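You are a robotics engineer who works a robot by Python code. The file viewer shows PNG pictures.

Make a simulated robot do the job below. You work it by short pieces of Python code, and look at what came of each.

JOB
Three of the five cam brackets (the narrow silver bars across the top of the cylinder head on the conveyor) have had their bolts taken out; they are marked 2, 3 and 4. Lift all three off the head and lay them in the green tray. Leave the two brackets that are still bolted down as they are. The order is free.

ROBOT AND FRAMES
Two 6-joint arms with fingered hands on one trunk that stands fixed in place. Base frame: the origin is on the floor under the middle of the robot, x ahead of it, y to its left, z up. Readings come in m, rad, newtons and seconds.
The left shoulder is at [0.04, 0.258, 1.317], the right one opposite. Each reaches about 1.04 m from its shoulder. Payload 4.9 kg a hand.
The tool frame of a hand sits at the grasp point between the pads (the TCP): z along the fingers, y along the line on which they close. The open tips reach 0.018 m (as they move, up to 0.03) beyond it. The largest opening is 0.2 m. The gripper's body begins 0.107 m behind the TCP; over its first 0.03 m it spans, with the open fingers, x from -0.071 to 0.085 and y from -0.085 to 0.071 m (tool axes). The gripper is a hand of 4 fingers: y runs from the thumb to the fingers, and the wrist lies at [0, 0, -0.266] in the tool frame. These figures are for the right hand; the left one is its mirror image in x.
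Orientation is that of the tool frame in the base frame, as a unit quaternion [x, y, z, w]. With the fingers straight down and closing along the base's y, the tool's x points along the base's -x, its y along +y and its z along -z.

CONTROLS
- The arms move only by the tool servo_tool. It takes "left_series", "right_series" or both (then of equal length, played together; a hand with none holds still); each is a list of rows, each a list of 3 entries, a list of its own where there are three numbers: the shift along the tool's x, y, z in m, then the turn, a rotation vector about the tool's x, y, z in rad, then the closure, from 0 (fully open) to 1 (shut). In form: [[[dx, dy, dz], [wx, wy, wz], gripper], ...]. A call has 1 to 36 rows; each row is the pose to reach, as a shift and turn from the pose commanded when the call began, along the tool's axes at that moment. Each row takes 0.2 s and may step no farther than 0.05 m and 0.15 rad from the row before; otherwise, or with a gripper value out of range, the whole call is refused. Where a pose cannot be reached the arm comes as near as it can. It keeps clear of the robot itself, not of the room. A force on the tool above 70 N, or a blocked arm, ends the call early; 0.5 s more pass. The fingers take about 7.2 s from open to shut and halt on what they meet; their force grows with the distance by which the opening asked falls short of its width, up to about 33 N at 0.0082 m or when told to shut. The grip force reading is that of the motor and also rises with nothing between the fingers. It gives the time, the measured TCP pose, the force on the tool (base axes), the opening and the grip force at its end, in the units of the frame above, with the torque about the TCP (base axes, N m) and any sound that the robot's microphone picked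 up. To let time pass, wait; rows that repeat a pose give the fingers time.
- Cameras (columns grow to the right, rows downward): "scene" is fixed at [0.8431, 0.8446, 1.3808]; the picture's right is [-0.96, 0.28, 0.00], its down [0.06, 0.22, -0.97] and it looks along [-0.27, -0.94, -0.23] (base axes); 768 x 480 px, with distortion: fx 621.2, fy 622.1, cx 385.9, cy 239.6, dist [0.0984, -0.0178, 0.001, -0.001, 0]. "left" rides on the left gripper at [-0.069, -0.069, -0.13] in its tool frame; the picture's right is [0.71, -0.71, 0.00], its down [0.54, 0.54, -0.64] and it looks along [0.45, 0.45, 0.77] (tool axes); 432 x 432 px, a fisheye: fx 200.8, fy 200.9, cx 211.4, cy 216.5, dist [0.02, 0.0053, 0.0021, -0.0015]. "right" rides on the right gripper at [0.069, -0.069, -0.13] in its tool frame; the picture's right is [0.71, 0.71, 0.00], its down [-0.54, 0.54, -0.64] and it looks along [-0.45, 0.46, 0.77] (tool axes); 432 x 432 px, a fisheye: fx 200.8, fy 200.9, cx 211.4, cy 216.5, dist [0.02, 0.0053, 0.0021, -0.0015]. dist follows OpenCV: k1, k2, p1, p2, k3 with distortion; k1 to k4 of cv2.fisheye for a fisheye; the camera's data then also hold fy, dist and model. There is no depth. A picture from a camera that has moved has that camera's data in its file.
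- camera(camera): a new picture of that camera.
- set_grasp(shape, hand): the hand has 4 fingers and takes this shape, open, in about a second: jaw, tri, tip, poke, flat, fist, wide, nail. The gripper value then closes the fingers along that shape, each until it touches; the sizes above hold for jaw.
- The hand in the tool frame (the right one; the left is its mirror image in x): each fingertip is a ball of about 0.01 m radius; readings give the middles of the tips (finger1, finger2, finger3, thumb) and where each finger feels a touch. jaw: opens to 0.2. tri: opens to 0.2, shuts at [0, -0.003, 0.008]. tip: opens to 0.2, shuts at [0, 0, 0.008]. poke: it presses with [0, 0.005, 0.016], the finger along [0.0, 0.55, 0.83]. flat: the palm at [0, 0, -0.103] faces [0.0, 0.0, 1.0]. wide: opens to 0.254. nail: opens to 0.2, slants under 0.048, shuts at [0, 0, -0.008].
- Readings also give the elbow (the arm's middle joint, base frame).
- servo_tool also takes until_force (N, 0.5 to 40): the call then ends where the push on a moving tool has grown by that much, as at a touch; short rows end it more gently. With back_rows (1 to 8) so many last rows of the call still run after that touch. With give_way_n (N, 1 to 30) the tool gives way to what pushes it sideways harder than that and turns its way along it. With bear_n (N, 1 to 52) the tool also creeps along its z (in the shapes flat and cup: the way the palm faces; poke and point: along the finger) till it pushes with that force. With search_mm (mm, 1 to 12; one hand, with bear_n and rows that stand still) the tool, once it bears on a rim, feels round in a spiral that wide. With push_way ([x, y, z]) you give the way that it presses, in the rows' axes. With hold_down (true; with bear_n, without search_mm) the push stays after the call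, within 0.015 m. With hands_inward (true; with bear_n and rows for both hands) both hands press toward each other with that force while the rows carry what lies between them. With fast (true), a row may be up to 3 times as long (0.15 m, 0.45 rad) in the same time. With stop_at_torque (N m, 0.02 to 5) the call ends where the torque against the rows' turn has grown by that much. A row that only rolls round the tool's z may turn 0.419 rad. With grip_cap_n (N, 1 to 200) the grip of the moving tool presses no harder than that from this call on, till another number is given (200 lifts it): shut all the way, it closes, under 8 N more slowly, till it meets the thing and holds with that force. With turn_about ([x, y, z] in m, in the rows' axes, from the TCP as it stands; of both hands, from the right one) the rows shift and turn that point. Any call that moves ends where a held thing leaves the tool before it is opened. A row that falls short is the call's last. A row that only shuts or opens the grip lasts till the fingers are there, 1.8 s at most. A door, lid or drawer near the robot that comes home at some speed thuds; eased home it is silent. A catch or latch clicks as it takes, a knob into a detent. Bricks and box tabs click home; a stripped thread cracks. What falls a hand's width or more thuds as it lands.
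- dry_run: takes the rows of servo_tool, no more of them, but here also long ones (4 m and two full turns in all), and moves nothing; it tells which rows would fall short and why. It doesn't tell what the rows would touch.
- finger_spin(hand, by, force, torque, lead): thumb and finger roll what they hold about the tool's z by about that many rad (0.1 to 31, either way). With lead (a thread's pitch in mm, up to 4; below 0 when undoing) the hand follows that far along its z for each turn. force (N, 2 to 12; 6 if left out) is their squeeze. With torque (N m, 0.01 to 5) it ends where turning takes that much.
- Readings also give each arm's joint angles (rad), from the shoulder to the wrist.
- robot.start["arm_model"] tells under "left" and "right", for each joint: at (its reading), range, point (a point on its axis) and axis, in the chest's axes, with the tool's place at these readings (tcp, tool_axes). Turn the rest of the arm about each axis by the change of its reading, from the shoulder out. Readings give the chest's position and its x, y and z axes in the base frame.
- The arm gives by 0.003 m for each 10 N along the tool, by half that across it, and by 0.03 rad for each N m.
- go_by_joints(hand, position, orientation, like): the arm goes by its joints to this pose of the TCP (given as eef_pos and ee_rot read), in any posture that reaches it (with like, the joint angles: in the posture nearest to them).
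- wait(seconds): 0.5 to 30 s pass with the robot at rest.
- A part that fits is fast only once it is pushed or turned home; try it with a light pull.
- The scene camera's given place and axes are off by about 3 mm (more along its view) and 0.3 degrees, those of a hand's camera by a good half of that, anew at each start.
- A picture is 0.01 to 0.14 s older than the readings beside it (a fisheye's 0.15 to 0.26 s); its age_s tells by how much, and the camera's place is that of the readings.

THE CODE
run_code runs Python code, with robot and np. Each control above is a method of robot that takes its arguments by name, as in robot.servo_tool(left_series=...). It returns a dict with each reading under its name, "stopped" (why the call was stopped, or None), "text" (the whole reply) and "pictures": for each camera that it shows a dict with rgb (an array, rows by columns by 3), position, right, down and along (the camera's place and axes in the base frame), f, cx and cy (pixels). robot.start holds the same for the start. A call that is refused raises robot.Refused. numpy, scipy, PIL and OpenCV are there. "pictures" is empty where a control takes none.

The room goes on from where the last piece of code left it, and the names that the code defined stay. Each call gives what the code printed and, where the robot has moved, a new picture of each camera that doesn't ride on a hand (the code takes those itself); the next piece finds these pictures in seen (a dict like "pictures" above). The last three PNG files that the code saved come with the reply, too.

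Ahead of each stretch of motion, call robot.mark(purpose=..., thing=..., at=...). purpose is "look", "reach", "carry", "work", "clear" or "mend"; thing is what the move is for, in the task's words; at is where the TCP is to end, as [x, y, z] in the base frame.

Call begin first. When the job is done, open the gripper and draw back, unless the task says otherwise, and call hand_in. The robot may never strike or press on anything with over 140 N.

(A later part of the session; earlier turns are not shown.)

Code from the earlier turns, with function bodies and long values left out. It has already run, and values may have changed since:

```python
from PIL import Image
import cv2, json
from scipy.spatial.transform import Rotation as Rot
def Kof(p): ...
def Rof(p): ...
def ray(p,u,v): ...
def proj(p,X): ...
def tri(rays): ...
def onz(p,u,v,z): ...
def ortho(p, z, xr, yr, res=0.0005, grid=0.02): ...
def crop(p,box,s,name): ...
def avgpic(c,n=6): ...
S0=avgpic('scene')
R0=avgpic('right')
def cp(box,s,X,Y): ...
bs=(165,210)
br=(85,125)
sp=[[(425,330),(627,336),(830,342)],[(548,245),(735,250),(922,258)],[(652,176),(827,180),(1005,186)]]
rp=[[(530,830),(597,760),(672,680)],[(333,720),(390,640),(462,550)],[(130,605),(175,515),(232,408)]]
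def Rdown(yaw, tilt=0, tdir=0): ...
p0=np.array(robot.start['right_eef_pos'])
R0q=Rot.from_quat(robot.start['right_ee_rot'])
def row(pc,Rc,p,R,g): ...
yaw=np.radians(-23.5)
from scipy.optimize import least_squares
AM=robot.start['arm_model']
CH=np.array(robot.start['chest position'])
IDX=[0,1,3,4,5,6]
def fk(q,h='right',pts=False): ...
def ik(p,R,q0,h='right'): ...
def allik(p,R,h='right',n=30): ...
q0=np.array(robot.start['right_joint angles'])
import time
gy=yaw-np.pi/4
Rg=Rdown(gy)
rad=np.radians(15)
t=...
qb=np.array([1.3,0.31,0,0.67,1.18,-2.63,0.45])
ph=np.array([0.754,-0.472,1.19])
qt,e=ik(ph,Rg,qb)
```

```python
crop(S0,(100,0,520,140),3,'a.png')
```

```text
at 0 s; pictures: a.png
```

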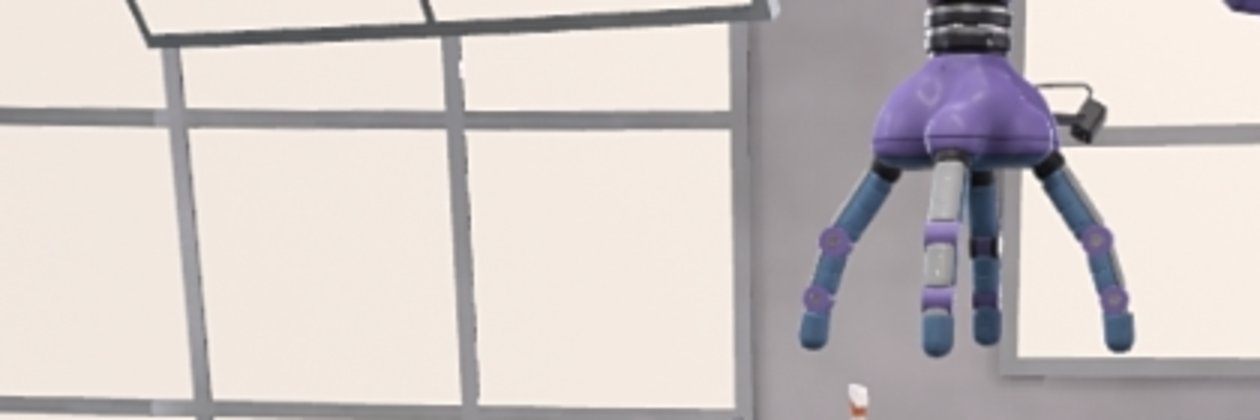

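```python
ph=np.array([0.754,-0.472,1.20]); qt,e=ik(ph,Rg,qb)
robot.mark(purpose='reach',thing='loose cam bracket nearest the tray',at=ph.tolist())
try:
    r=robot.go_by_joints(hand='right',position=ph.tolist(),orientation=Rg.as_quat().tolist(),like=qt.tolist())
    print(r['text'])
    R1=avgpic('right'); crop(R1,(0,0,432,432),2,'a.png')
    Image.fromarray(ortho(R1,1.042,(0.55,0.93),(-0.8,-0.28),0.0005)).save('b.png')
except robot.Refused as ex: print('refused',ex)
```

```text
time_s: 10.1
left_eef_pos: [0.4444, 0.4052, 1.2005]
left_ee_rot: [0.0, 1.0, 0.0, 0.0]
left_ft_force: [-0.2, 0.3, 0.3]
left_torque: [-0.05, 0.02, -0.04]
left_grip_width: 0.2
left_finger_force: 0.0
left_shape: jaw
left_fingertips: [[-0.1101, 0.0001, 0.0084], [0.0002, 0.1102, 0.0082], [0.1105, 0.0002, 0.0087], [0.0001, -0.1094, 0.0076]]
left_joint angles: [-0.024, 2.395, 0.0, 2.054, -1.222, 1.419, -1.63]
left_elbow: [0.0766, 0.5111, 1.5883]
right_eef_pos: [0.7537, -0.4718, 1.1998]
right_ee_rot: [0.562, 0.827, -0.001, 0.001]
right_ft_force: [-0.3, -0.1, 0.2]
right_torque: [0.02, -0.01, -0.01]
right_grip_width: 0.1997
right_finger_force: 0.0
right_shape: jaw
right_fingertips: [[0.1083, -0.0003, 0.0074], [0.0002, 0.1093, 0.0078], [-0.1087, -0.0002, 0.0083], [0.0006, -0.1097, 0.0084]]
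right_joint angles: [1.482, 0.297, 0.0, 0.548, 1.225, -2.756, 0.539]
right_elbow: [0.3978, -0.3678, 1.3179]
chest position: [-0.0008, 0.0002, 1.3163]
chest axes: [[1.0, 0.0, 0.0], [0.0, 1.0, -0.0001], [0.0, 0.0001, 1.0]]
at 10 s; pictures: scene, a.png, b.png
```

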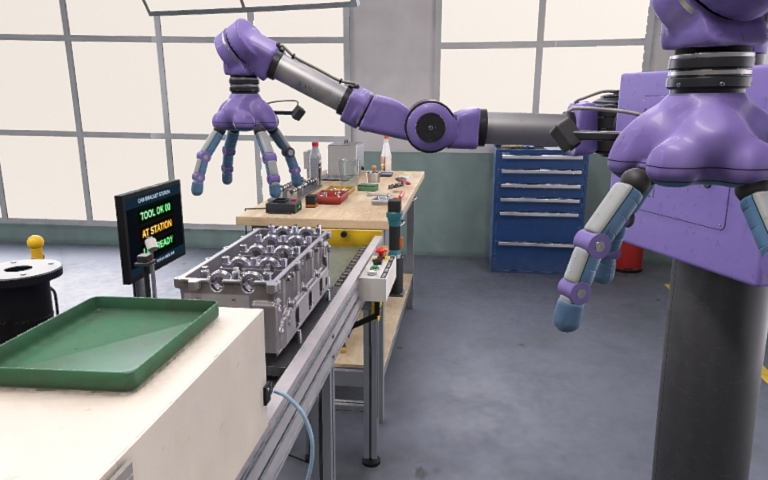

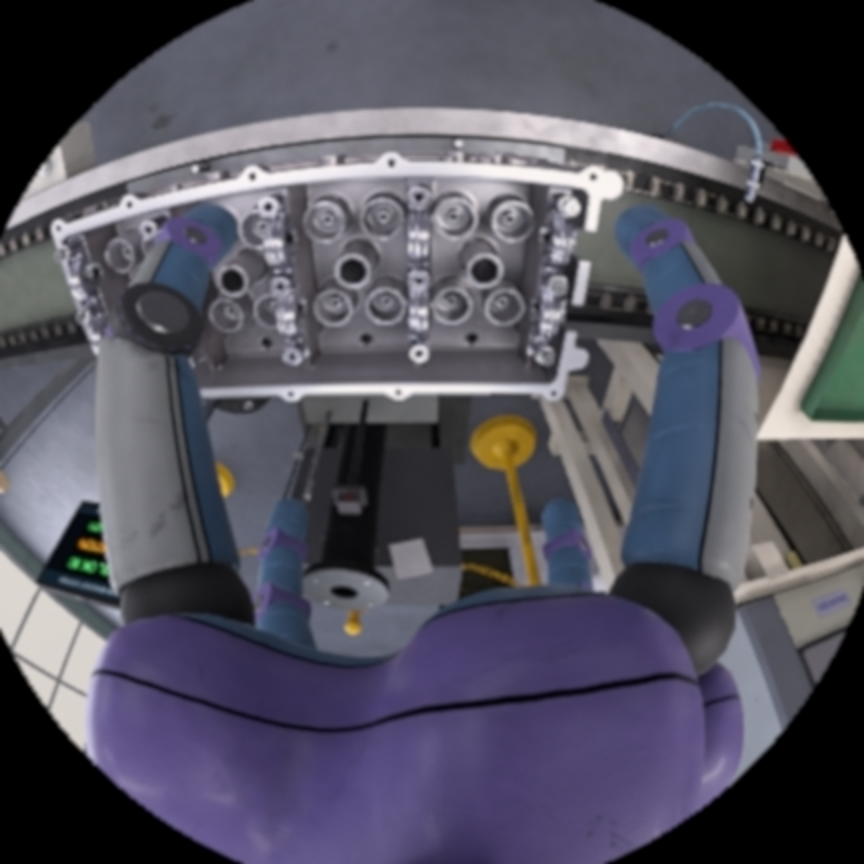

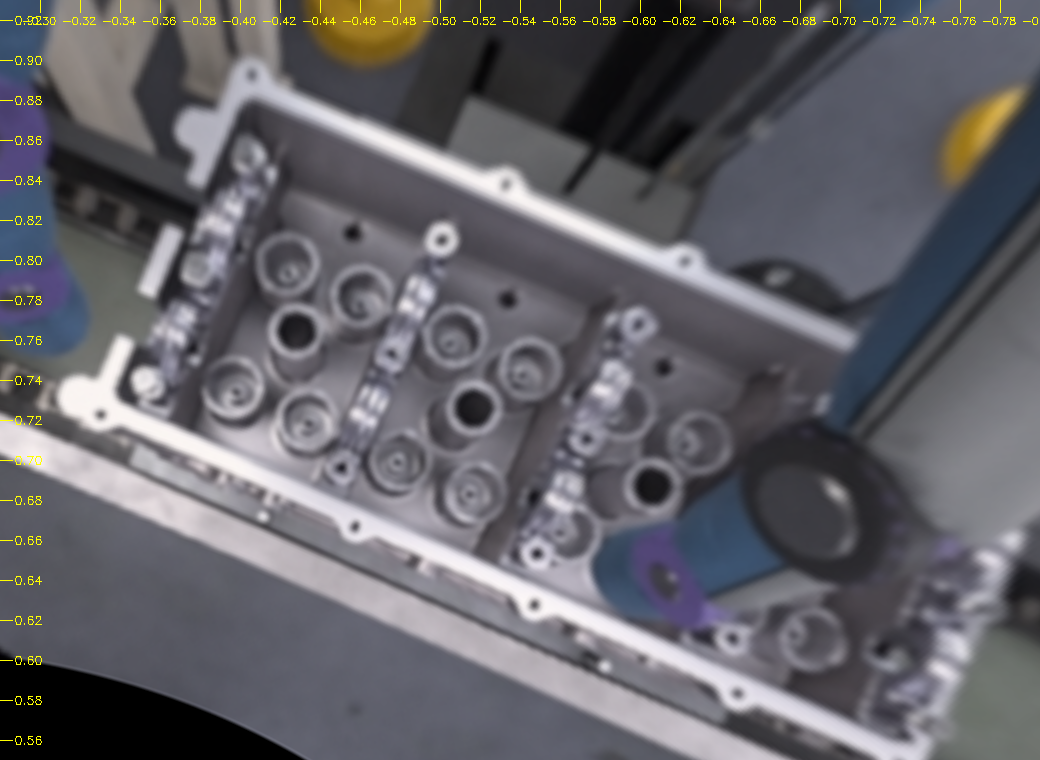

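```python
crop(R1,(110,70,320,210),6,'a.png'); crop(R1,(350,100,432,240),7,'b.png'); crop(S0,(210,235,310,280),13,'c.png')
```

```text
at 10 s; pictures: a.png, b.png, c.png
```

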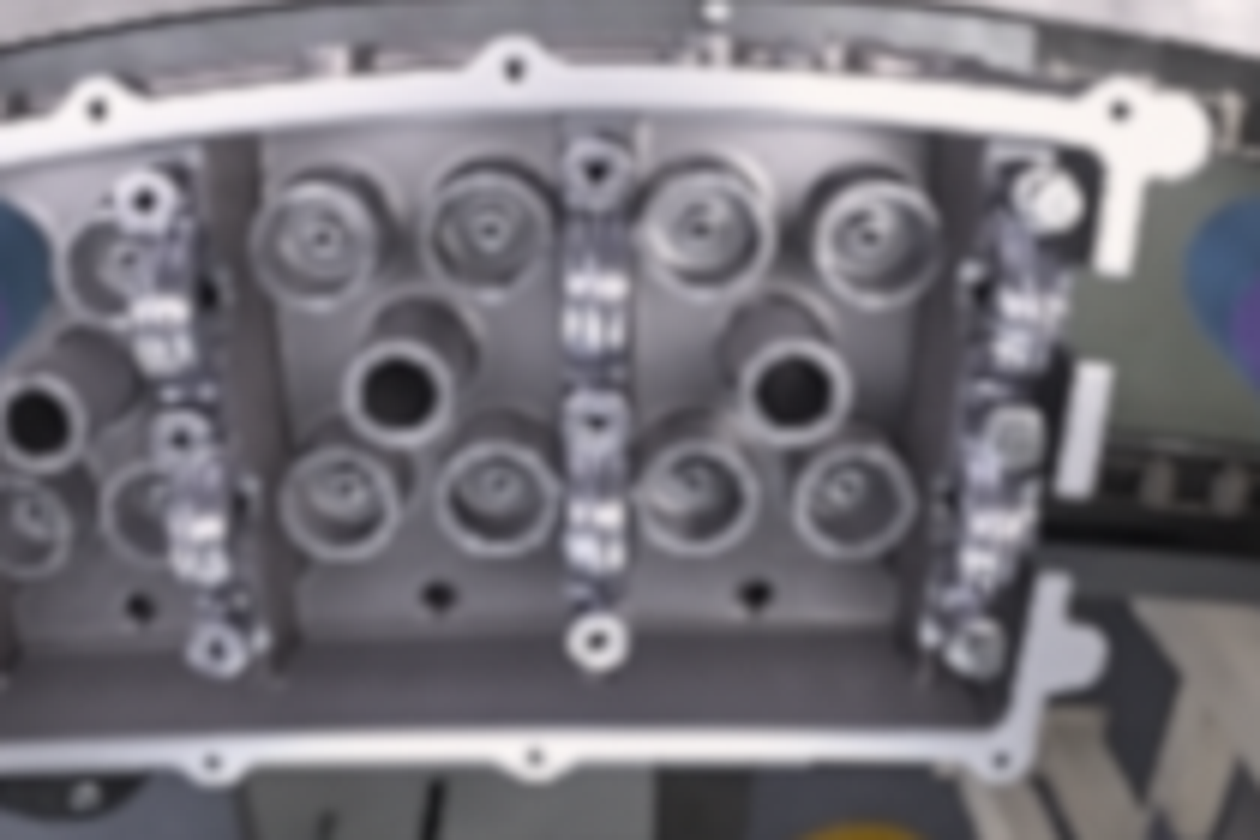

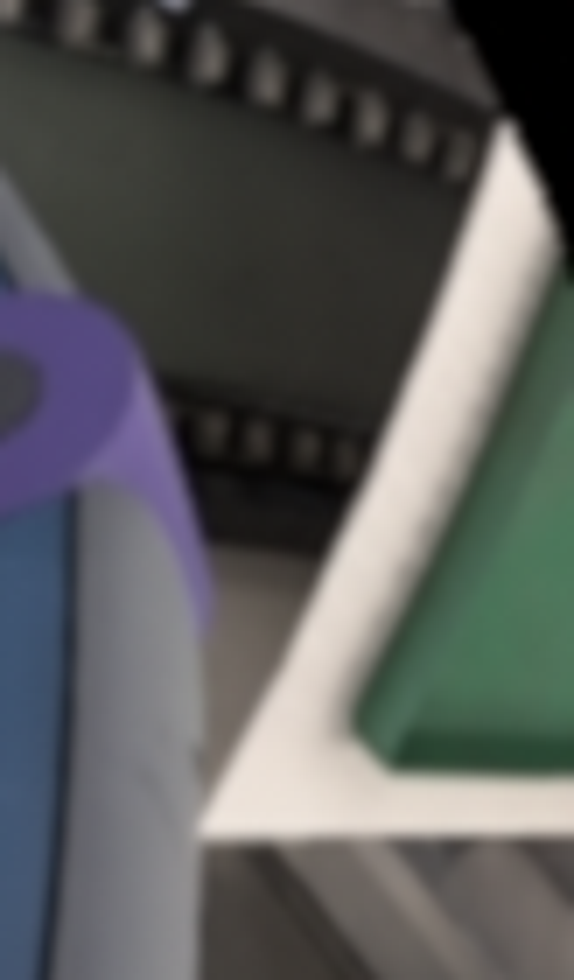

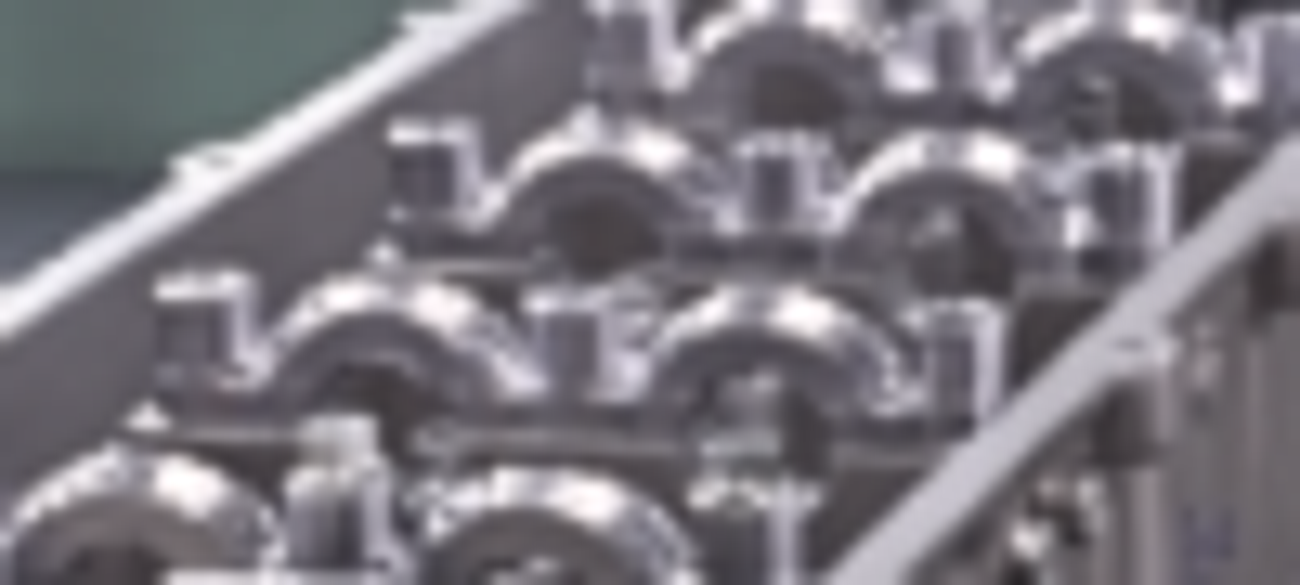

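```python
h1=[[(597,641),(596,420),(595,170)],[(216,650),(180,438),(144,200)]]
s1=[[(203,285),(578,297),(958,310)],[(435,130),(783,143),(1125,155)]]
for a,b,c in zip(h1,s1,rp):
    for h_,s_,r_ in zip(a,b,c):
        r1=ray(R1,*cp((110,70),6,*h_)); 
        print(tri([r1,ray(S0,*cp((210,235),13,*s_))]), tri([r1,ray(R0,*cp(br,7,*r_))])[0], onz(R1,*cp((110,70),6,*h_),1.042))
print('cab near',tri([ray(R1,*cp((350,100),7,505,116)),ray(S0,*cp((0,280),4,1053,116))]))
print('cab far',tri([ray(R1,*cp((350,100),7,197,836)),ray(R0,*cp((215,215),5,70,397))]))
print('tray far rim',tri([ray(R1,*cp((350,100),7,392,768)),ray(S0,*cp((0,280),4,380,65))]))
for z in [1.058,1.064]:
    print([onz(R1,*cp((350,100),7,*q),z) for q in [(505,116),(197,836),(352,735),(565,262)]])
# scene camera check with the fingertips
pc=np.array(r['right_eef_pos']);Rc=Rot.from_quat(r['right_ee_rot'])
S1=avgpic('scene')
tips=pc+Rc.apply(r['right_fingertips']); uv=proj(S1,tips)
im=np.array(Image.fromarray(S1['rgb']).crop((180,150,320,210)).resize((1260,540),Image.BICUBIC))
for (u,v),T in zip(uv,tips):
    cv2.circle(im,(int((u-180+.5)*9),int((v-150+.5)*9)),int(0.01*621/((T-S1['position'])@S1['along'])*9),(255,0,0),1)
Image.fromarray(im).save('a.png')
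```

```text
(array([ 0.8121, -0.5012,  1.0413]), [0.0014066698285789213, 0.001406669828578824]) [ 0.8099 -0.4985  1.0406] [ 0.8102 -0.5007  1.042 ]
(array([ 0.754 , -0.4758,  1.0417]), [0.001141395791356319, 0.0011413957913560245]) [ 0.7526 -0.4736  1.0407] [ 0.7527 -0.4755  1.042 ]
(array([ 0.6962, -0.4507,  1.0418]), [0.00019307794713235447, 0.00019307794713223047]) [ 0.6959 -0.4492  1.0402] [ 0.6959 -0.4507  1.042 ]
(array([ 0.769 , -0.5993,  1.0423]), [0.001238584847054031, 0.0012385848470540016]) [ 0.7667 -0.5964  1.0405] [ 0.7678 -0.599   1.042 ]
(array([ 0.7111, -0.5731,  1.0423]), [0.000901083466231907, 0.0009010834662317515]) [ 0.7097 -0.5713  1.0403] [ 0.7103 -0.573   1.042 ]
(array([ 0.6541, -0.5484,  1.0422]), [0.0010131912816514277, 0.0010131912816512638]) [ 0.6523 -0.5452  1.0416] [ 0.6531 -0.5483  1.042 ]
cab near (array([ 0.7884, -0.0936,  1.0635]), [0.01843101047741451, 0.018431010477414377])
cab far (array([ 1.0442, -0.1725,  1.0541]), [0.001637372211923526, 0.0016373722119237444])
tray far rim (array([ 1.0043, -0.1229,  1.0898]), [0.0024421150156553385, 0.002442115015655546])
[array([ 0.8115, -0.0829,  1.058 ]), array([ 1.0365, -0.1783,  1.058 ]), array([ 1.0178, -0.1119,  1.058 ]), array([ 0.8614, -0.046 ,  1.058 ])]
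[array([ 0.8083, -0.0906,  1.064 ]), array([ 1.0284, -0.1839,  1.064 ]), array([ 1.0101, -0.119 ,  1.064 ]), array([ 0.8571, -0.0545,  1.064 ])]
at 10 s; pictures: a.png
```

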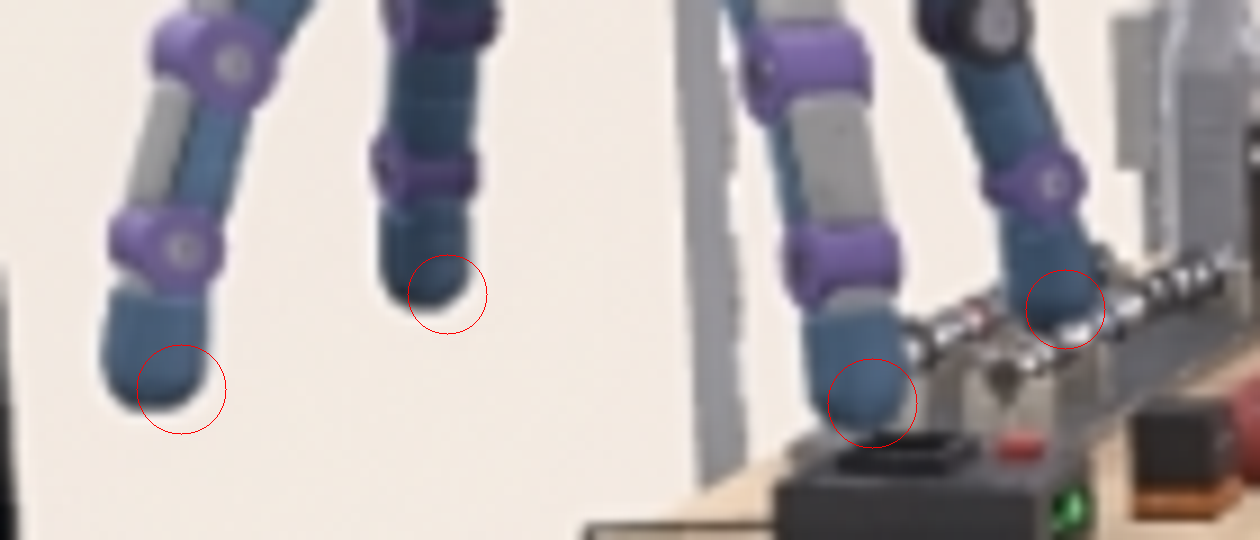

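```python
from scipy.spatial.transform import Slerp
def smooth(s): return s*s*(3-2*s)
def show(r):
    for k in ['stopped','time_s','right_eef_pos','right_ee_rot','right_ft_force','right_torque','right_grip_width','right_finger_force','right_fingertips','right_joint angles']: print(k,r.get(k))
    for l in r['text'].split('\n'):
        if l.split(':')[0] not in robot.start: print('>>',l)
CMD=[ph.copy(),Rg]
def play(poses,**kw):
    rows=[row(CMD[0],CMD[1],p,R,g) for p,R,g in poses]
    r=robot.servo_tool(right_series=rows,**kw)
    if r['stopped']: CMD[:]=[np.array(r['right_eef_pos']),Rot.from_quat(r['right_ee_rot'])]
    else: CMD[:]=[np.array(poses[-1][0],float),poses[-1][1]]
    return r
def line(p1,R1_,g0,g1,n,p0=None,R0_=None):
    p0=CMD[0] if p0 is None else p0; R0_=CMD[1] if R0_ is None else R0_
    sl=Slerp([0,1],Rot.concatenate([R0_,R1_]))
    return [(p0+(np.array(p1)-p0)*smooth(i/n),sl(smooth(i/n)),g0+(g1-g0)*i/n) for i in range(1,n+1)]
def tipsW(r): return np.array(r['right_eef_pos'])+Rot.from_quat(r['right_ee_rot']).apply(r['right_fingertips'])
def overlay(p,box,s,name,balls=(),pts=()):
    im=np.array(Image.fromarray(p['rgb']).crop(box).resize(((box[2]-box[0])*s,(box[3]-box[1])*s),Image.BICUBIC))
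    for T in balls:
        u,v=proj(p,T); cv2.circle(im,(int((u-box[0]+.5)*s),int((v-box[1]+.5)*s)),int(0.01*p['f']/np.linalg.norm(T-p['position'])*s),(255,0,0),1)
    for T in pts:
        u,v=proj(p,T); cv2.circle(im,(int((u-box[0]+.5)*s),int((v-box[1]+.5)*s)),3,(255,255,0),-1)
    Image.fromarray(im).save(name)
p1=np.array([0.7528,-0.475,1.085])
robot.mark(purpose='reach',thing='loose cam bracket nearest the tray',at=p1.tolist())
r=play(line(p1,Rg,0,0.7,25)); show(r); r2=r
R2=avgpic('right');S2=avgpic('scene')
overlay(R2,(36,40,396,340),4,'a.png',tipsW(r)); overlay(S2,(190,190,310,290),10,'b.png',tipsW(r))
```

```text
stopped None
time_s 16.5
right_eef_pos [0.7545, -0.4748, 1.0859]
right_ee_rot [0.562, 0.827, -0.001, 0.001]
right_ft_force [0.4, -0.3, 0.0]
right_torque [0.02, 0.02, -0.02]
right_grip_width 0.058
right_finger_force 0.1
right_fingertips [[0.0353, -0.0006, 0.0064], [-0.0004, 0.0348, 0.0067], [-0.0359, -0.0001, 0.0071], [-0.0002, -0.0372, 0.0073]]
right_joint angles [1.234, 0.316, 0.0, 0.714, 1.143, -2.564, 0.401]
>> right joints allow a turn about the tool's z of: [2.618, -3.316]
at 16 s; pictures: scene, a.png, b.png
```

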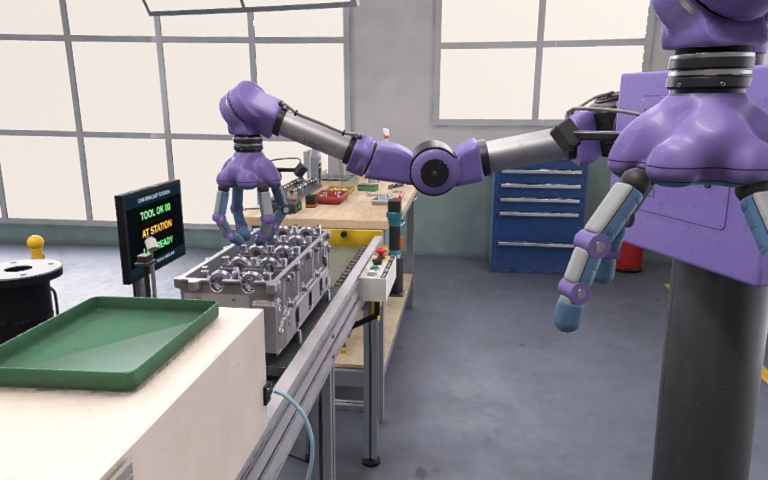

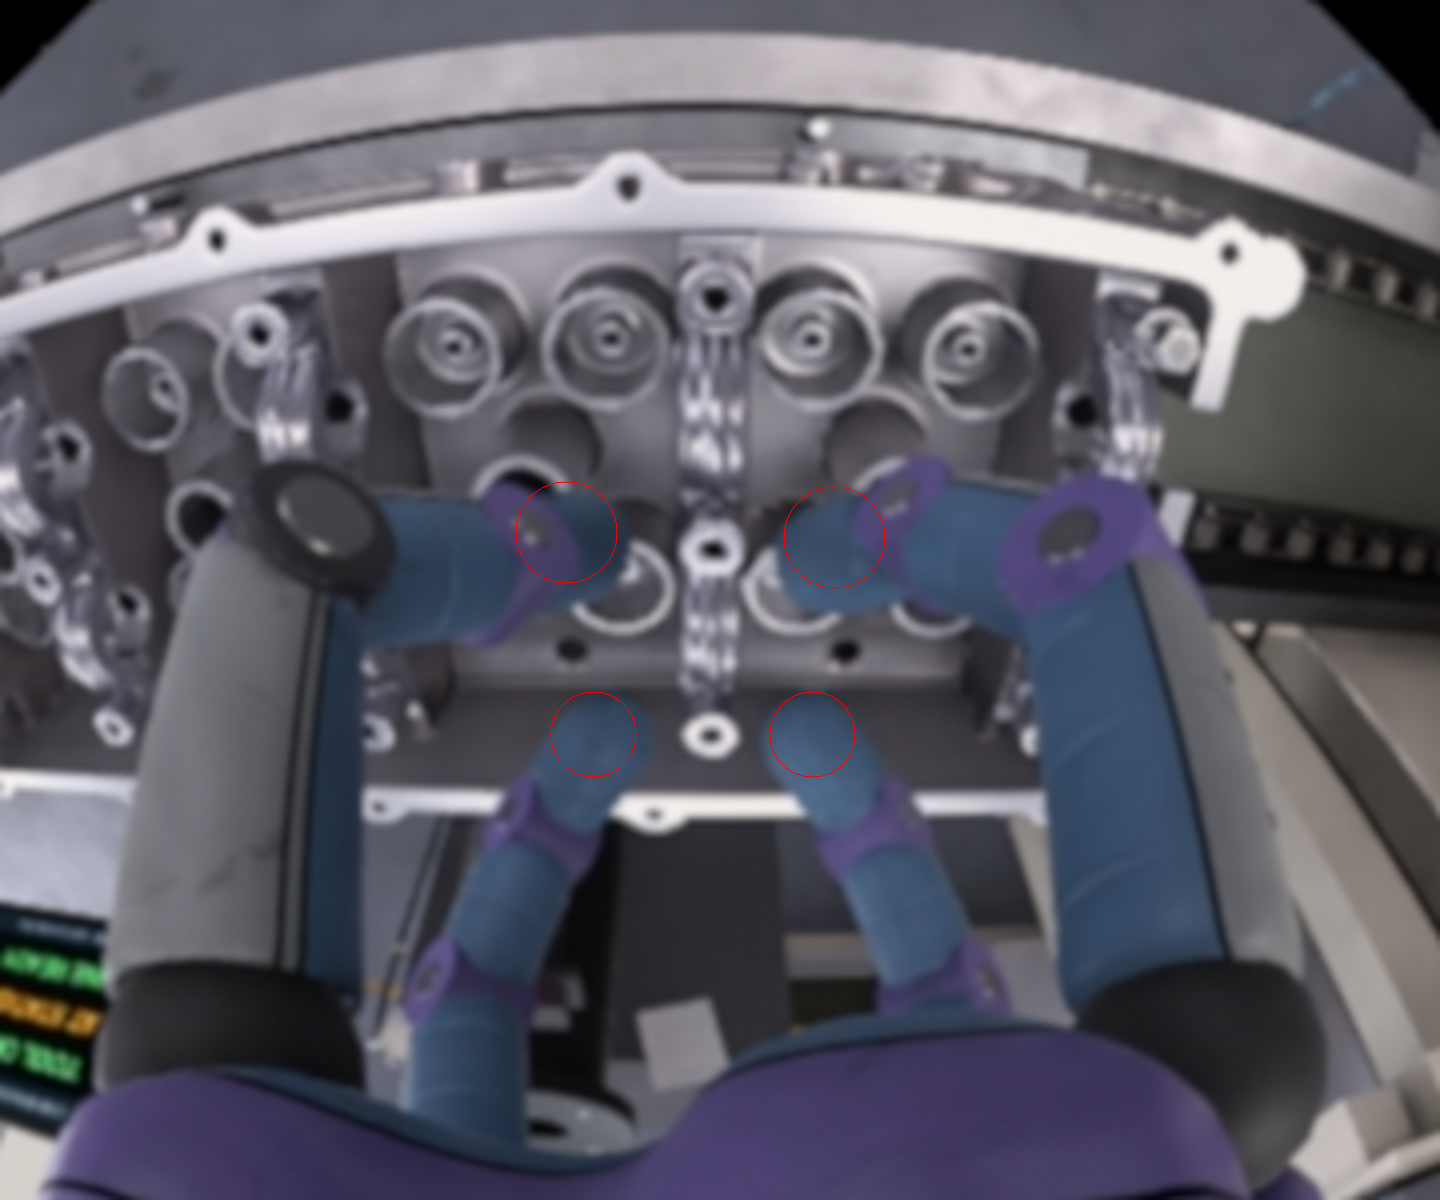

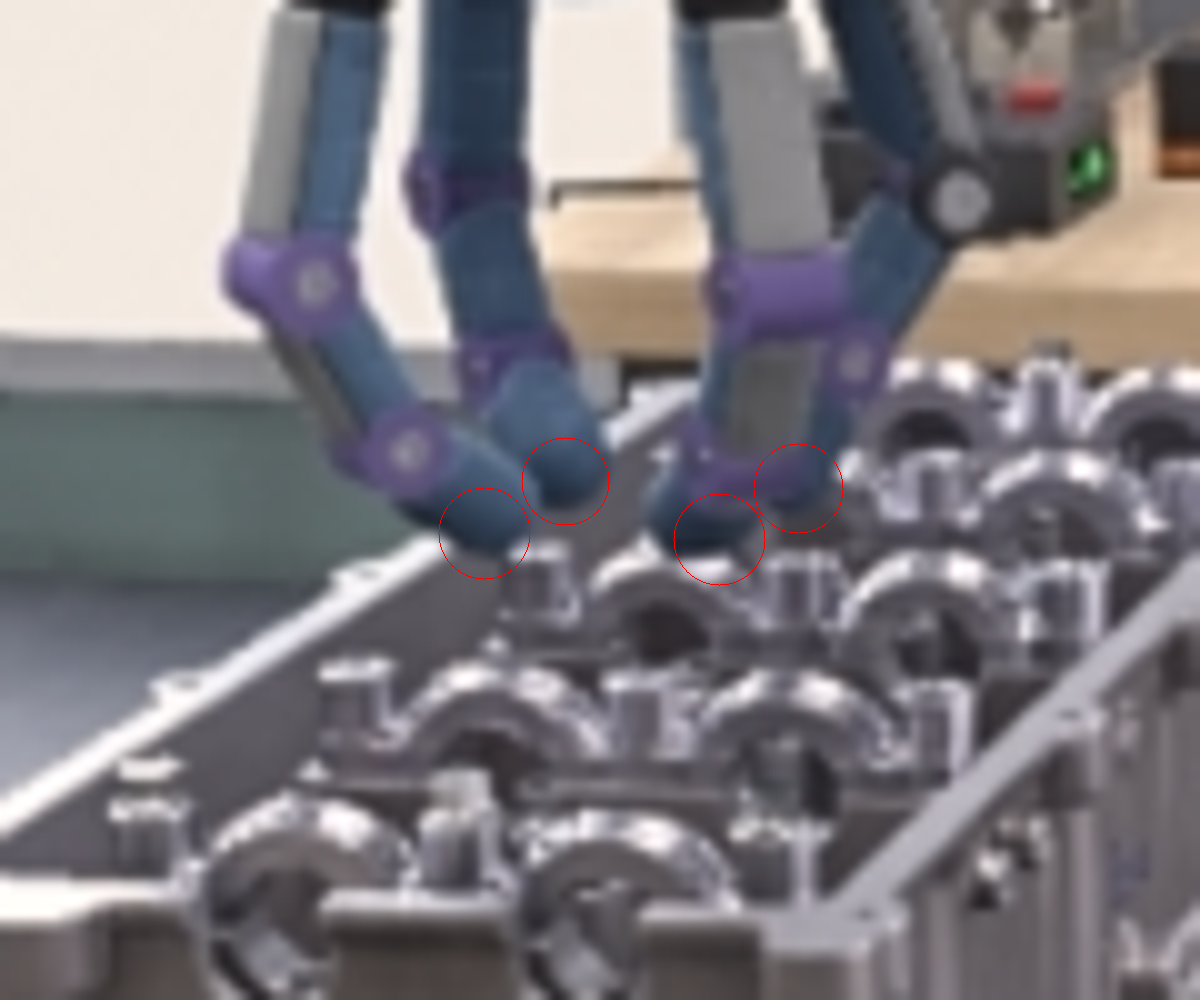

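```python
obs=[]
def add(nm,pic,box,s,X,Y,sig=0.4): obs.append((nm,pic,np.array(cp(box,s,X,Y)),sig))
pics={'R0':R0,'R1':R1,'R2':R2,'S':S0}
for i in range(2):
    for j in range(3):
        add(f'b{i}{j}','R1',(110,70),6,*h1[i][j],0.3); add(f'b{i}{j}','S',(210,235),13,*s1[i][j],0.5)
for i in range(3):
    for j in range(3):
        if (i,j)!=(2,0): add(f'b{i}{j}','R0',br,7,*rp[i][j],0.7)
for j in range(3): add(f'b2{j}','S',bs,7,*sp[2][j],0.6)
b2=(36,40)
for nm,q in {'b00':(711,735),'b01':(712,549),'b02':(715,298),'b12':(259,333),'b21':(41,581),'b20':(114,727),'n1':(628,186),'n2':(217,239),'n0':(1230,253),'f1':(654,814),'f2':(379,807)}.items(): add(nm,'R2',b2,4,*q,0.3)
for nm,q in {'n1':(514,69),'n2':(96,108),'n0':(1120,109),'f1':(534,757),'f2':(212,762),'t1':(399,392),'t0':(795,390)}.items(): add(nm,'R1',(110,70),6,*q,0.3)
for nm,q in {'n1':(680,606),'n2':(468,476),'n0':(938,775),'t1':(512,660),'t0':(702,772)}.items(): add(nm,'R0',br,7,*q,0.7)
for nm,q in {'n1':(1072,716),'f1':(183,687),'f2':(362,573)}.items(): add(nm,'S',(190,190),10,*q,0.5)
fixed={}
for k,(T,q) in enumerate(zip(tips,[(853,378),(154,360),(424,265),(1048,285)])):
    fixed[f'tip{k}']=T; add(f'tip{k}','S',(180,150),9,*q,0.8)
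print(proj(S0,tips),[cp((180,150),9,*q) for q in [(853,378),(154,360),(424,265),(1048,285)]])
for k,(T,q) in enumerate(zip(tipsW(r2),[(833,555),(812,742),(602,742),(577,545)])):
    fixed[f'tb{k}']=T; add(f'tb{k}','R2',b2,4,*q,2)
names=sorted({o[0] for o in obs}-set(fixed))
X0=np.array([tri([ray(pics[o[1]],*o[2]) for o in obs if o[0]==n])[0] for n in names])
def corr(p,e):
    q=dict(p); R=Rof(p); q['position']=p['position']+R@e[:3]; R=R@Rot.from_rotvec(e[3:]).as_matrix()
    q['right'],q['down'],q['along']=R.T; return q
def res(x):
    es,eh=x[:6],x[6:12]; X=dict(zip(names,x[12:].reshape(-1,3))); X.update(fixed)
    pc_={k:corr(v,es if k=='S' else eh) for k,v in pics.items()}
    out=[(proj(pc_[o[1]],X[o[0]])-o[2])/o[3] for o in obs]
    return np.r_[np.concatenate(out),es[:3]/0.003,es[3:]/0.005,eh[:3]/0.0016,eh[3:]/0.003]
s=least_squares(res,np.r_[np.zeros(12),X0.ravel()],x_scale=0.001)
ES,EH=s.x[:6],s.x[6:12]; XB=dict(zip(names,s.x[12:].reshape(-1,3)))
cov=np.linalg.inv(s.jac.T@s.jac); sd=np.sqrt(np.diag(cov))[12:].reshape(-1,3)
print(ES,EH,np.sqrt(np.mean(s.fun**2)))
for n,d in zip(names,sd): print(n,XB[n],d)
```

```text
[[276.4489 194.3324]
 [199.6873 192.7344]
 [229.197  182.2625]
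 [297.8577 183.8544]] [(274.3333333333333, 191.55555555555554), (196.66666666666666, 189.55555555555554), (226.66666666666666, 179.0), (296.0, 181.22222222222223)]
[-0.0024 -0.0013 -0.0011 -0.0066  0.0053  0.0034] [-0.0025 -0.0034 -0.0055 -0.004   0.0079  0.0202] 1.1696140973751248
b00 [ 0.8102 -0.4982  1.0368] [0.0009 0.0008 0.0012]
b01 [ 0.7519 -0.4721  1.0369] [0.0008 0.0008 0.0012]
b02 [ 0.6939 -0.4459  1.0365] [0.0008 0.0008 0.0013]
b10 [ 0.7653 -0.5991  1.0352] [0.0009 0.0012 0.0015]
b11 [ 0.7067 -0.572   1.0349] [0.0008 0.001  0.0015]
b12 [ 0.649  -0.5455  1.034 ] [0.0007 0.0009 0.0014]
b20 [ 0.721  -0.6953  1.0329] [0.001  0.0031 0.0022]
b21 [ 0.6634 -0.6677  1.0342] [0.0007 0.002  0.0016]
b22 [ 0.6058 -0.6421  1.0341] [0.0015 0.0022 0.0018]
f1 [ 0.845  -0.5352  1.0262] [0.001  0.0009 0.0012]
f2 [ 0.8029 -0.6294  1.0241] [0.0009 0.0013 0.0014]
n0 [ 0.723  -0.3215  1.0348] [0.0011 0.0013 0.002 ]
n1 [ 0.6639 -0.4531  1.0254] [0.0007 0.0008 0.0014]
n2 [ 0.6207 -0.5493  1.0195] [0.0008 0.0012 0.002 ]
t0 [ 0.7727 -0.4226  1.011 ] [0.0021 0.0009 0.0052]
t1 [ 0.7288 -0.5214  1.0087] [0.0012 0.0013 0.0042]
at 16 s; pictures: none, as the robot has not moved
```

```python
for k in ['R1','R2']: print({a:b for a,b in pics[k].items() if a in('position','right','down','along')})
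def res2(x,ret=False):
    es,eh=x[:6],x[6:12]; ep=x[12:30].reshape(3,6); X=dict(zip(names,x[30:].reshape(-1,3))); X.update(fixed)
    pc_={'S':corr(S0,es)}
    for i,k in enumerate(['R0','R1','R2']): pc_[k]=corr(pics[k],eh+ep[i])
    out=[(proj(corr(R2,eh) if o[0].startswith('tb') else pc_[o[1]],X[o[0]])-o[2])/o[3] for o in obs]
    if ret: return out
    zb=np.array([X[n][2] for n in names if n[0]=='b']); zr=np.array([X[n][2] for n in names if n[0] in 'nf'])
    return np.r_[np.concatenate(out),es[:3]/0.003,es[3:]/0.005,eh[:3]/0.0016,eh[3:]/0.003,(ep[:,:3]/0.0015).ravel(),(ep[:,3:]/0.004).ravel(),(zb-zb.mean())/0.0002,(zr-zr.mean())/0.0002]
s=least_squares(res2,np.r_[np.zeros(30),X0.ravel()],x_scale=0.001)
ES,EH=s.x[:6],s.x[6:12]; XB=dict(zip(names,s.x[30:].reshape(-1,3)))
cov=np.linalg.inv(s.jac.T@s.jac); sd=np.sqrt(np.diag(cov))[30:].reshape(-1,3)
print(ES,EH,s.x[12:30].reshape(3,6),np.sqrt(np.mean(s.fun**2)))
for n,d in zip(names,sd): print(n,XB[n],d)
for o,e in zip(obs,res2(s.x,True)):
    if np.abs(e).max()>1.3: print(o[0],o[1],e)
```

```text
{'position': array([ 0.6671, -0.4335,  1.3303]), 'right': array([ 0.3999,  0.9166, -0.0022]), 'down': array([ 0.7011, -0.3043,  0.6448]), 'along': array([ 0.5904, -0.2593, -0.7643])}
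{'position': array([ 0.6656, -0.4362,  1.2143]), 'right': array([ 0.3989,  0.917 , -0.0021]), 'down': array([ 0.7015, -0.3037,  0.6448]), 'along': array([ 0.5906, -0.2587, -0.7644])}
[-0.0002  0.0013  0.0015 -0.0033  0.0031 -0.0003] [-0.0007 -0.0021 -0.0017  0.0015 -0.0004 -0.0008] [[-0.0003 -0.0004 -0.0005  0.0016 -0.0012 -0.0017]
 [ 0.001  -0.0008  0.0007  0.0008  0.0033  0.0028]
 [-0.0008 -0.0007 -0.0012  0.0005 -0.0021 -0.0023]] 0.3917366977563267
b00 [ 0.8094 -0.4989  1.0362] [0.0011 0.0015 0.001 ]
b01 [ 0.7514 -0.4738  1.0363] [0.0009 0.0014 0.001 ]
b02 [ 0.6936 -0.4484  1.0363] [0.0009 0.0014 0.001 ]
b10 [ 0.7663 -0.5986  1.0363] [0.001  0.0018 0.001 ]
b11 [ 0.7081 -0.5725  1.0362] [0.001  0.0017 0.001 ]
b12 [ 0.6502 -0.5474  1.0363] [0.001  0.0016 0.001 ]
b20 [ 0.7231 -0.6963  1.0362] [0.0011 0.0025 0.0011]
b21 [ 0.6656 -0.6717  1.0363] [0.0011 0.0022 0.001 ]
b22 [ 0.6071 -0.6453  1.0362] [0.0016 0.0025 0.0011]
f1 [ 0.844  -0.5353  1.0258] [0.0011 0.0017 0.0011]
f2 [ 0.8033 -0.6287  1.0258] [0.0011 0.002  0.0011]
n0 [ 0.7229 -0.3217  1.0258] [0.0011 0.0016 0.0011]
n1 [ 0.6638 -0.4561  1.0258] [0.0009 0.0014 0.0011]
n2 [ 0.6227 -0.55    1.0258] [0.001  0.0016 0.0011]
t0 [ 0.7718 -0.4242  1.0098] [0.0021 0.0015 0.0054]
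t1 [ 0.7295 -0.5228  1.0083] [0.0014 0.0019 0.0042]
at 16 s; pictures: none, as the robot has not moved
```

```python
pg=np.array([0.7520,-0.4737,1.034])
robot.mark(purpose='reach',thing='loose cam bracket nearest the tray',at=pg.tolist())
r=play(line(pg,Rg,0.7,0.7,10),until_force=8); show(r)
if not r['stopped']:
    r=play([(pg,Rg,1.0)]*2,grip_cap_n=20); show(r)
R3=avgpic('right');S3=avgpic('scene')
overlay(R3,(96,90,336,290),5,'a.png',tipsW(r)); overlay(corr(S3,ES),(190,200,310,300),10,'b.png',tipsW(r))
```

```text
stopped None
time_s 19.2
right_eef_pos [0.7523, -0.4734, 1.0334]
right_ee_rot [0.562, 0.827, -0.002, 0.001]
right_ft_force [-0.1, -0.7, -0.1]
right_torque [0.03, 0.02, 0.01]
right_grip_width 0.0599
right_finger_force 0.1
right_fingertips [[0.0401, -0.0008, 0.0083], [-0.0001, 0.0394, 0.0081], [-0.0398, -0.0001, 0.0077], [0.0006, -0.0399, 0.0081]]
right_joint angles [1.152, 0.316, 0.0, 0.728, 1.065, -2.433, 0.311]
>> right joints allow a turn about the tool's z of: [2.618, -3.316]
stopped None
time_s 21.5
right_eef_pos [0.7526, -0.4729, 1.033]
right_ee_rot [0.562, 0.827, -0.001, 0.0]
right_ft_force [0.9, 1.8, 0.2]
right_torque [0.03, 0.03, 0.06]
right_grip_width 0.0235
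right_finger_force 20.1
right_fingertips [[0.0162, 0.0058, 0.0063], [0.0052, 0.0165, 0.0058], [-0.0145, -0.0053, 0.0043], [0.0005, -0.017, 0.0061]]
right_joint angles [1.152, 0.316, 0.0, 0.73, 1.065, -2.431, 0.309]
>> left_mean force: [0.19, 0.05, 0.08]
>> right_mean force: [0.34, 0.4, 0.24]
>> right_touch: [[0.0129, 0.0016, 0.0056], [0.0002, 0.0114, 0.0082], [-0.0108, -0.0002, 0.004], [0.0042, -0.0124, 0.0071]]
>> right joints allow a turn about the tool's z of: [2.618, -3.316]
at 22 s; pictures: scene, a.png, b.png
```

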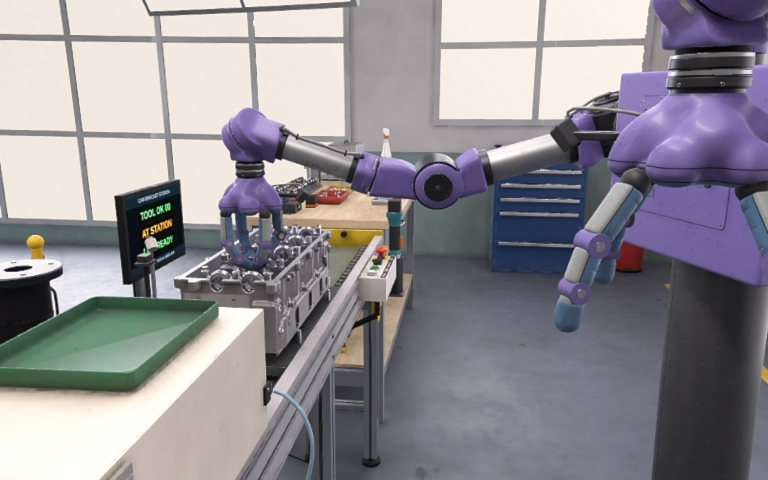

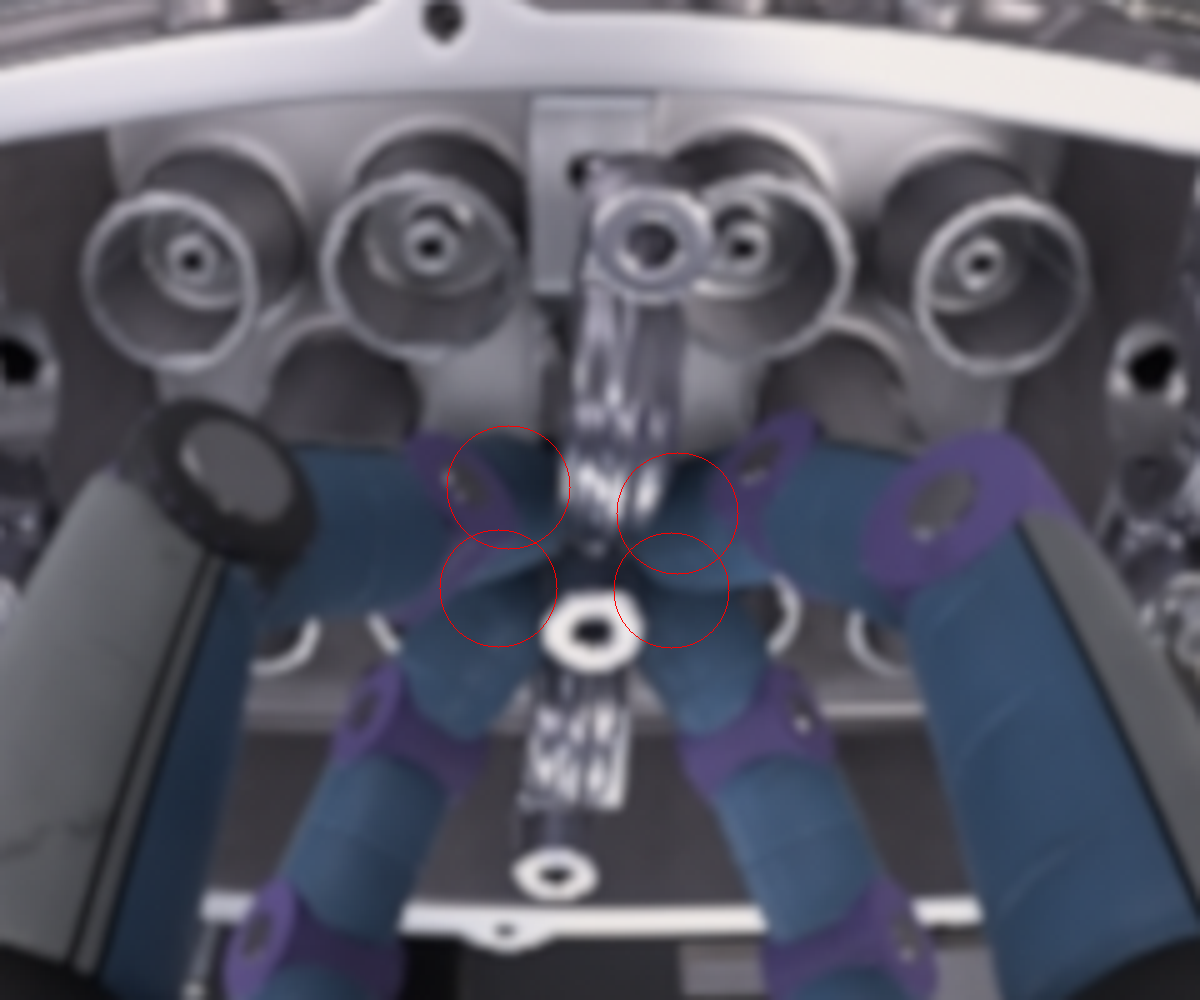

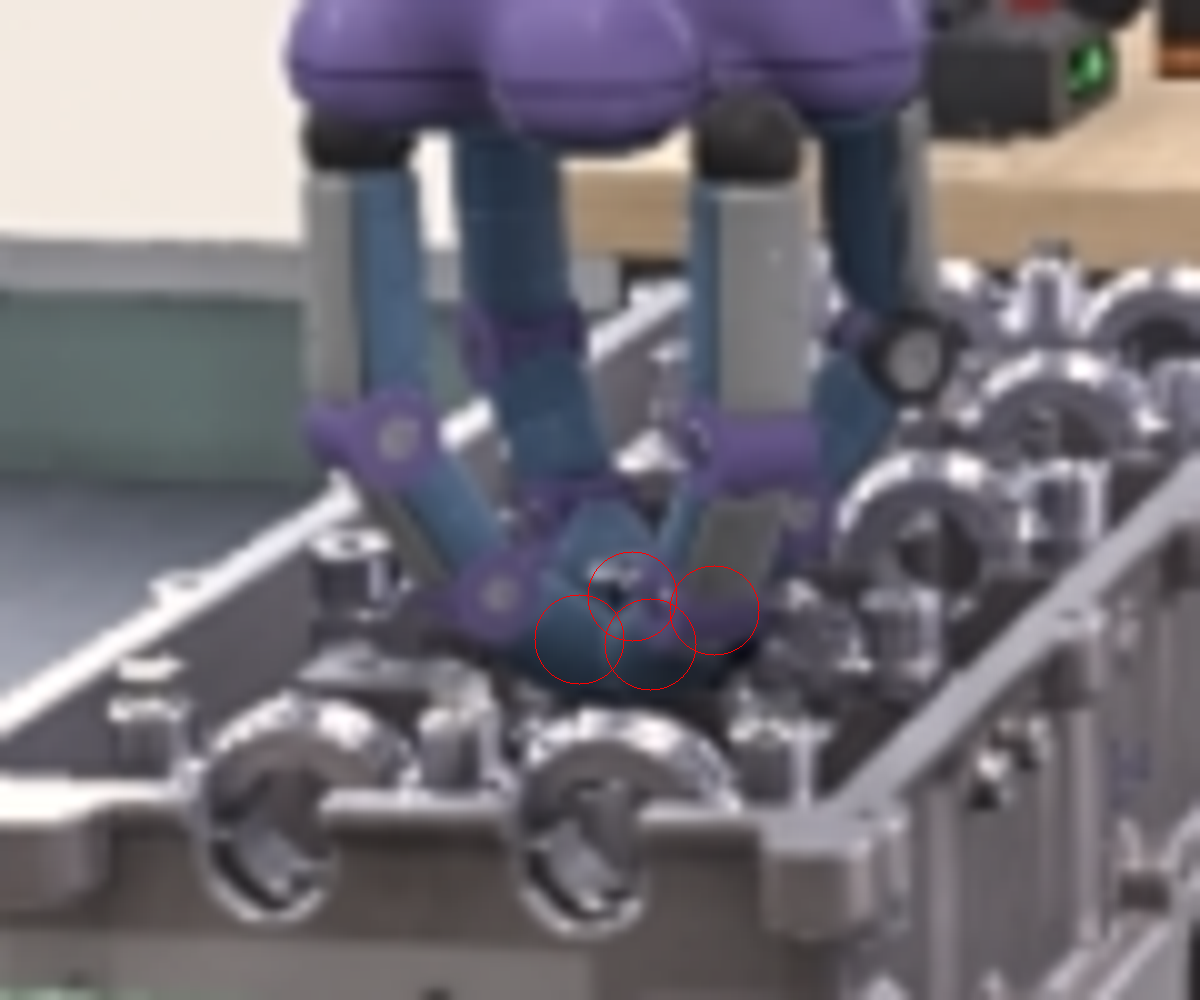

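```python
r3=r
def bracket_pose(p,uvs,L=0.0632):
    rs=[ray(p,*q) for q in uvs]   # far, mid, near hole
    def f(t):
        X=[o+d*ti for (o,d),ti in zip(rs,t)]
        return np.r_[(X[0]+X[2])/2-X[1],np.linalg.norm(X[0]-X[2])-2*L]
    t=least_squares(f,[0.2,0.16,0.13]).x
    return np.array([o+d*ti for (o,d),ti in zip(rs,t)])
def totool(r,X): return Rot.from_quat(r['right_ee_rot']).inv().apply(X-np.array(r['right_eef_pos']))
def ab(X): X=np.atleast_2d(X); return np.stack([(X[:,0]-X[:,1])/2**.5,(X[:,0]+X[:,1])/2**.5,X[:,2]],1)
uv=[cp((96,90),5,*q) for q in [(555,874),(592,632),(650,245)]]
Xb=bracket_pose(corr(R3,EH),uv); print(Xb,ab(totool(r,Xb)))
Xs=np.array([tri([ray(corr(R3,EH),*a),ray(corr(S3,ES),*cp((190,200),10,*b))])[0] for a,b in zip(uv,[(348,545),(618,575),(897,592)])]); print(Xs,ab(totool(r,Xs)))
# tray and cabinet
SC=corr(S0,ES); R1c=corr(R1,EH+s.x[18:24]); R0c=corr(R0,EH+s.x[12:18])
d=XB['b00']+XB['b10']+XB['b20']-XB['b02']-XB['b12']-XB['b22']; print('yaw',np.degrees(np.arctan2(d[1],d[0])))
U=np.array([np.cos(np.radians(-23.6)),np.sin(np.radians(-23.6)),0]);V=np.array([-U[1],U[0],0])
def UV(X): X=np.asarray(X); return np.array([X@U,X@V])
for z in [1.045,1.05,1.055,1.06]:
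    print(z,'cab S',UV(onz(SC,*cp((0,280),4,1053,116),z)),UV(onz(SC,*cp((0,280),4,400,795),z)),'R1',UV(onz(R1c,*cp((350,100),7,500,120),z)),UV(onz(R1c,*cp((350,100),7,197,836),z)),'R0',[UV(onz(R0c,*cp((215,215),5,*q),z)) for q in [(75,394),(283,275),(400,270),(482,335)]])
    print('   tray bottom S',UV(onz(SC,*cp((0,280),4,530,443),z)),UV(onz(SC,*cp((0,280),4,874,148),z)),'R1',[UV(onz(R1c,*cp((350,100),7,*q),z)) for q in [(352,725),(565,262)]])
    print('   rim',[UV(onz(SC,*cp((0,280),4,*q),z+0.024)) for q in [(555,355),(865,90),(840,82),(400,65),(360,72),(0,260),(0,350),(480,372)]],UV(onz(R1c,*cp((350,100),7,500,772),z+0.024)))
```

```text
[[ 0.8112 -0.5049  1.0412]
 [ 0.7564 -0.4735  1.0399]
 [ 0.7015 -0.4422  1.0386]] [[-0.0665 -0.0061 -0.0082]
 [-0.0037  0.0009 -0.0069]
 [ 0.0591  0.0079 -0.0056]]
[[ 0.8108 -0.5047  1.0408]
 [ 0.7571 -0.4739  1.0379]
 [ 0.7017 -0.4423  1.0377]] [[-0.0661 -0.0061 -0.0078]
 [-0.0045  0.0009 -0.0049]
 [ 0.0589  0.0079 -0.0047]]
yaw -23.70520347941699
1.045 cab S [0.748  0.2016] [0.7484 0.6441] R1 [0.7745 0.2669] [1.0286 0.2709] R0 [array([1.0267, 0.2666]), array([0.7928, 0.2659]), array([0.7306, 0.3442]), array([0.7406, 0.5127])]
   tray bottom S [0.8072 0.4852] [0.804  0.2443] R1 [array([0.9789, 0.3238]), array([0.8052, 0.3254])]
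   rim [array([0.8016, 0.4784]), array([0.8052, 0.2467]), array([0.8182, 0.2388]), array([0.9934, 0.2374]), array([1.0035, 0.2469]), array([1.0052, 0.4286]), array([0.9583, 0.4889]), array([0.8167, 0.4908])] [0.9788 0.3987]
1.05 cab S [0.7433 0.2152] [0.7438 0.6511] R1 [0.7746 0.2599] [1.0243 0.2638] R0 [array([1.0201, 0.26  ]), array([0.7889, 0.2592]), array([0.7275, 0.3366]), array([0.7374, 0.5032])]
   tray bottom S [0.8016 0.4946] [0.7985 0.2573] R1 [array([0.9754, 0.3158]), array([0.8048, 0.3174])]
   rim [array([0.7957, 0.4886]), array([0.7992, 0.2606]), array([0.812 , 0.2528]), array([0.9844, 0.2515]), array([0.9943, 0.2609]), array([0.996 , 0.4396]), array([0.9499, 0.4989]), array([0.8105, 0.5008])] [0.975  0.3885]
1.055 cab S [0.7386 0.2288] [0.7391 0.6581] R1 [0.7747 0.253 ] [1.02   0.2568] R0 [array([1.0136, 0.2533]), array([0.7851, 0.2525]), array([0.7243, 0.329 ]), array([0.7342, 0.4937])]
   tray bottom S [0.796  0.5039] [0.7929 0.2702] R1 [array([0.972 , 0.3079]), array([0.8044, 0.3094])]
   rim [array([0.7898, 0.4988]), array([0.7932, 0.2745]), array([0.8059, 0.2669]), array([0.9754, 0.2656]), array([0.9851, 0.2748]), array([0.9868, 0.4506]), array([0.9414, 0.5089]), array([0.8044, 0.5108])] [0.9713 0.3784]
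1.06 cab S [0.734  0.2424] [0.7344 0.6651] R1 [0.7749 0.246 ] [1.0156 0.2497] R0 [array([1.0071, 0.2466]), array([0.7813, 0.2458]), array([0.7212, 0.3215]), array([0.7309, 0.4842])]
   tray bottom S [0.7905 0.5133] [0.7874 0.2832] R1 [array([0.9685, 0.2999]), array([0.8039, 0.3014])]
   rim [array([0.7839, 0.509 ]), array([0.7873, 0.2885]), array([0.7997, 0.2809]), array([0.9664, 0.2797]), array([0.976 , 0.2887]), array([0.9776, 0.4616]), array([0.933, 0.519]), array([0.7982, 0.5208])] [0.9675 0.3682]
at 22 s; pictures: none, as the robot has not moved
```

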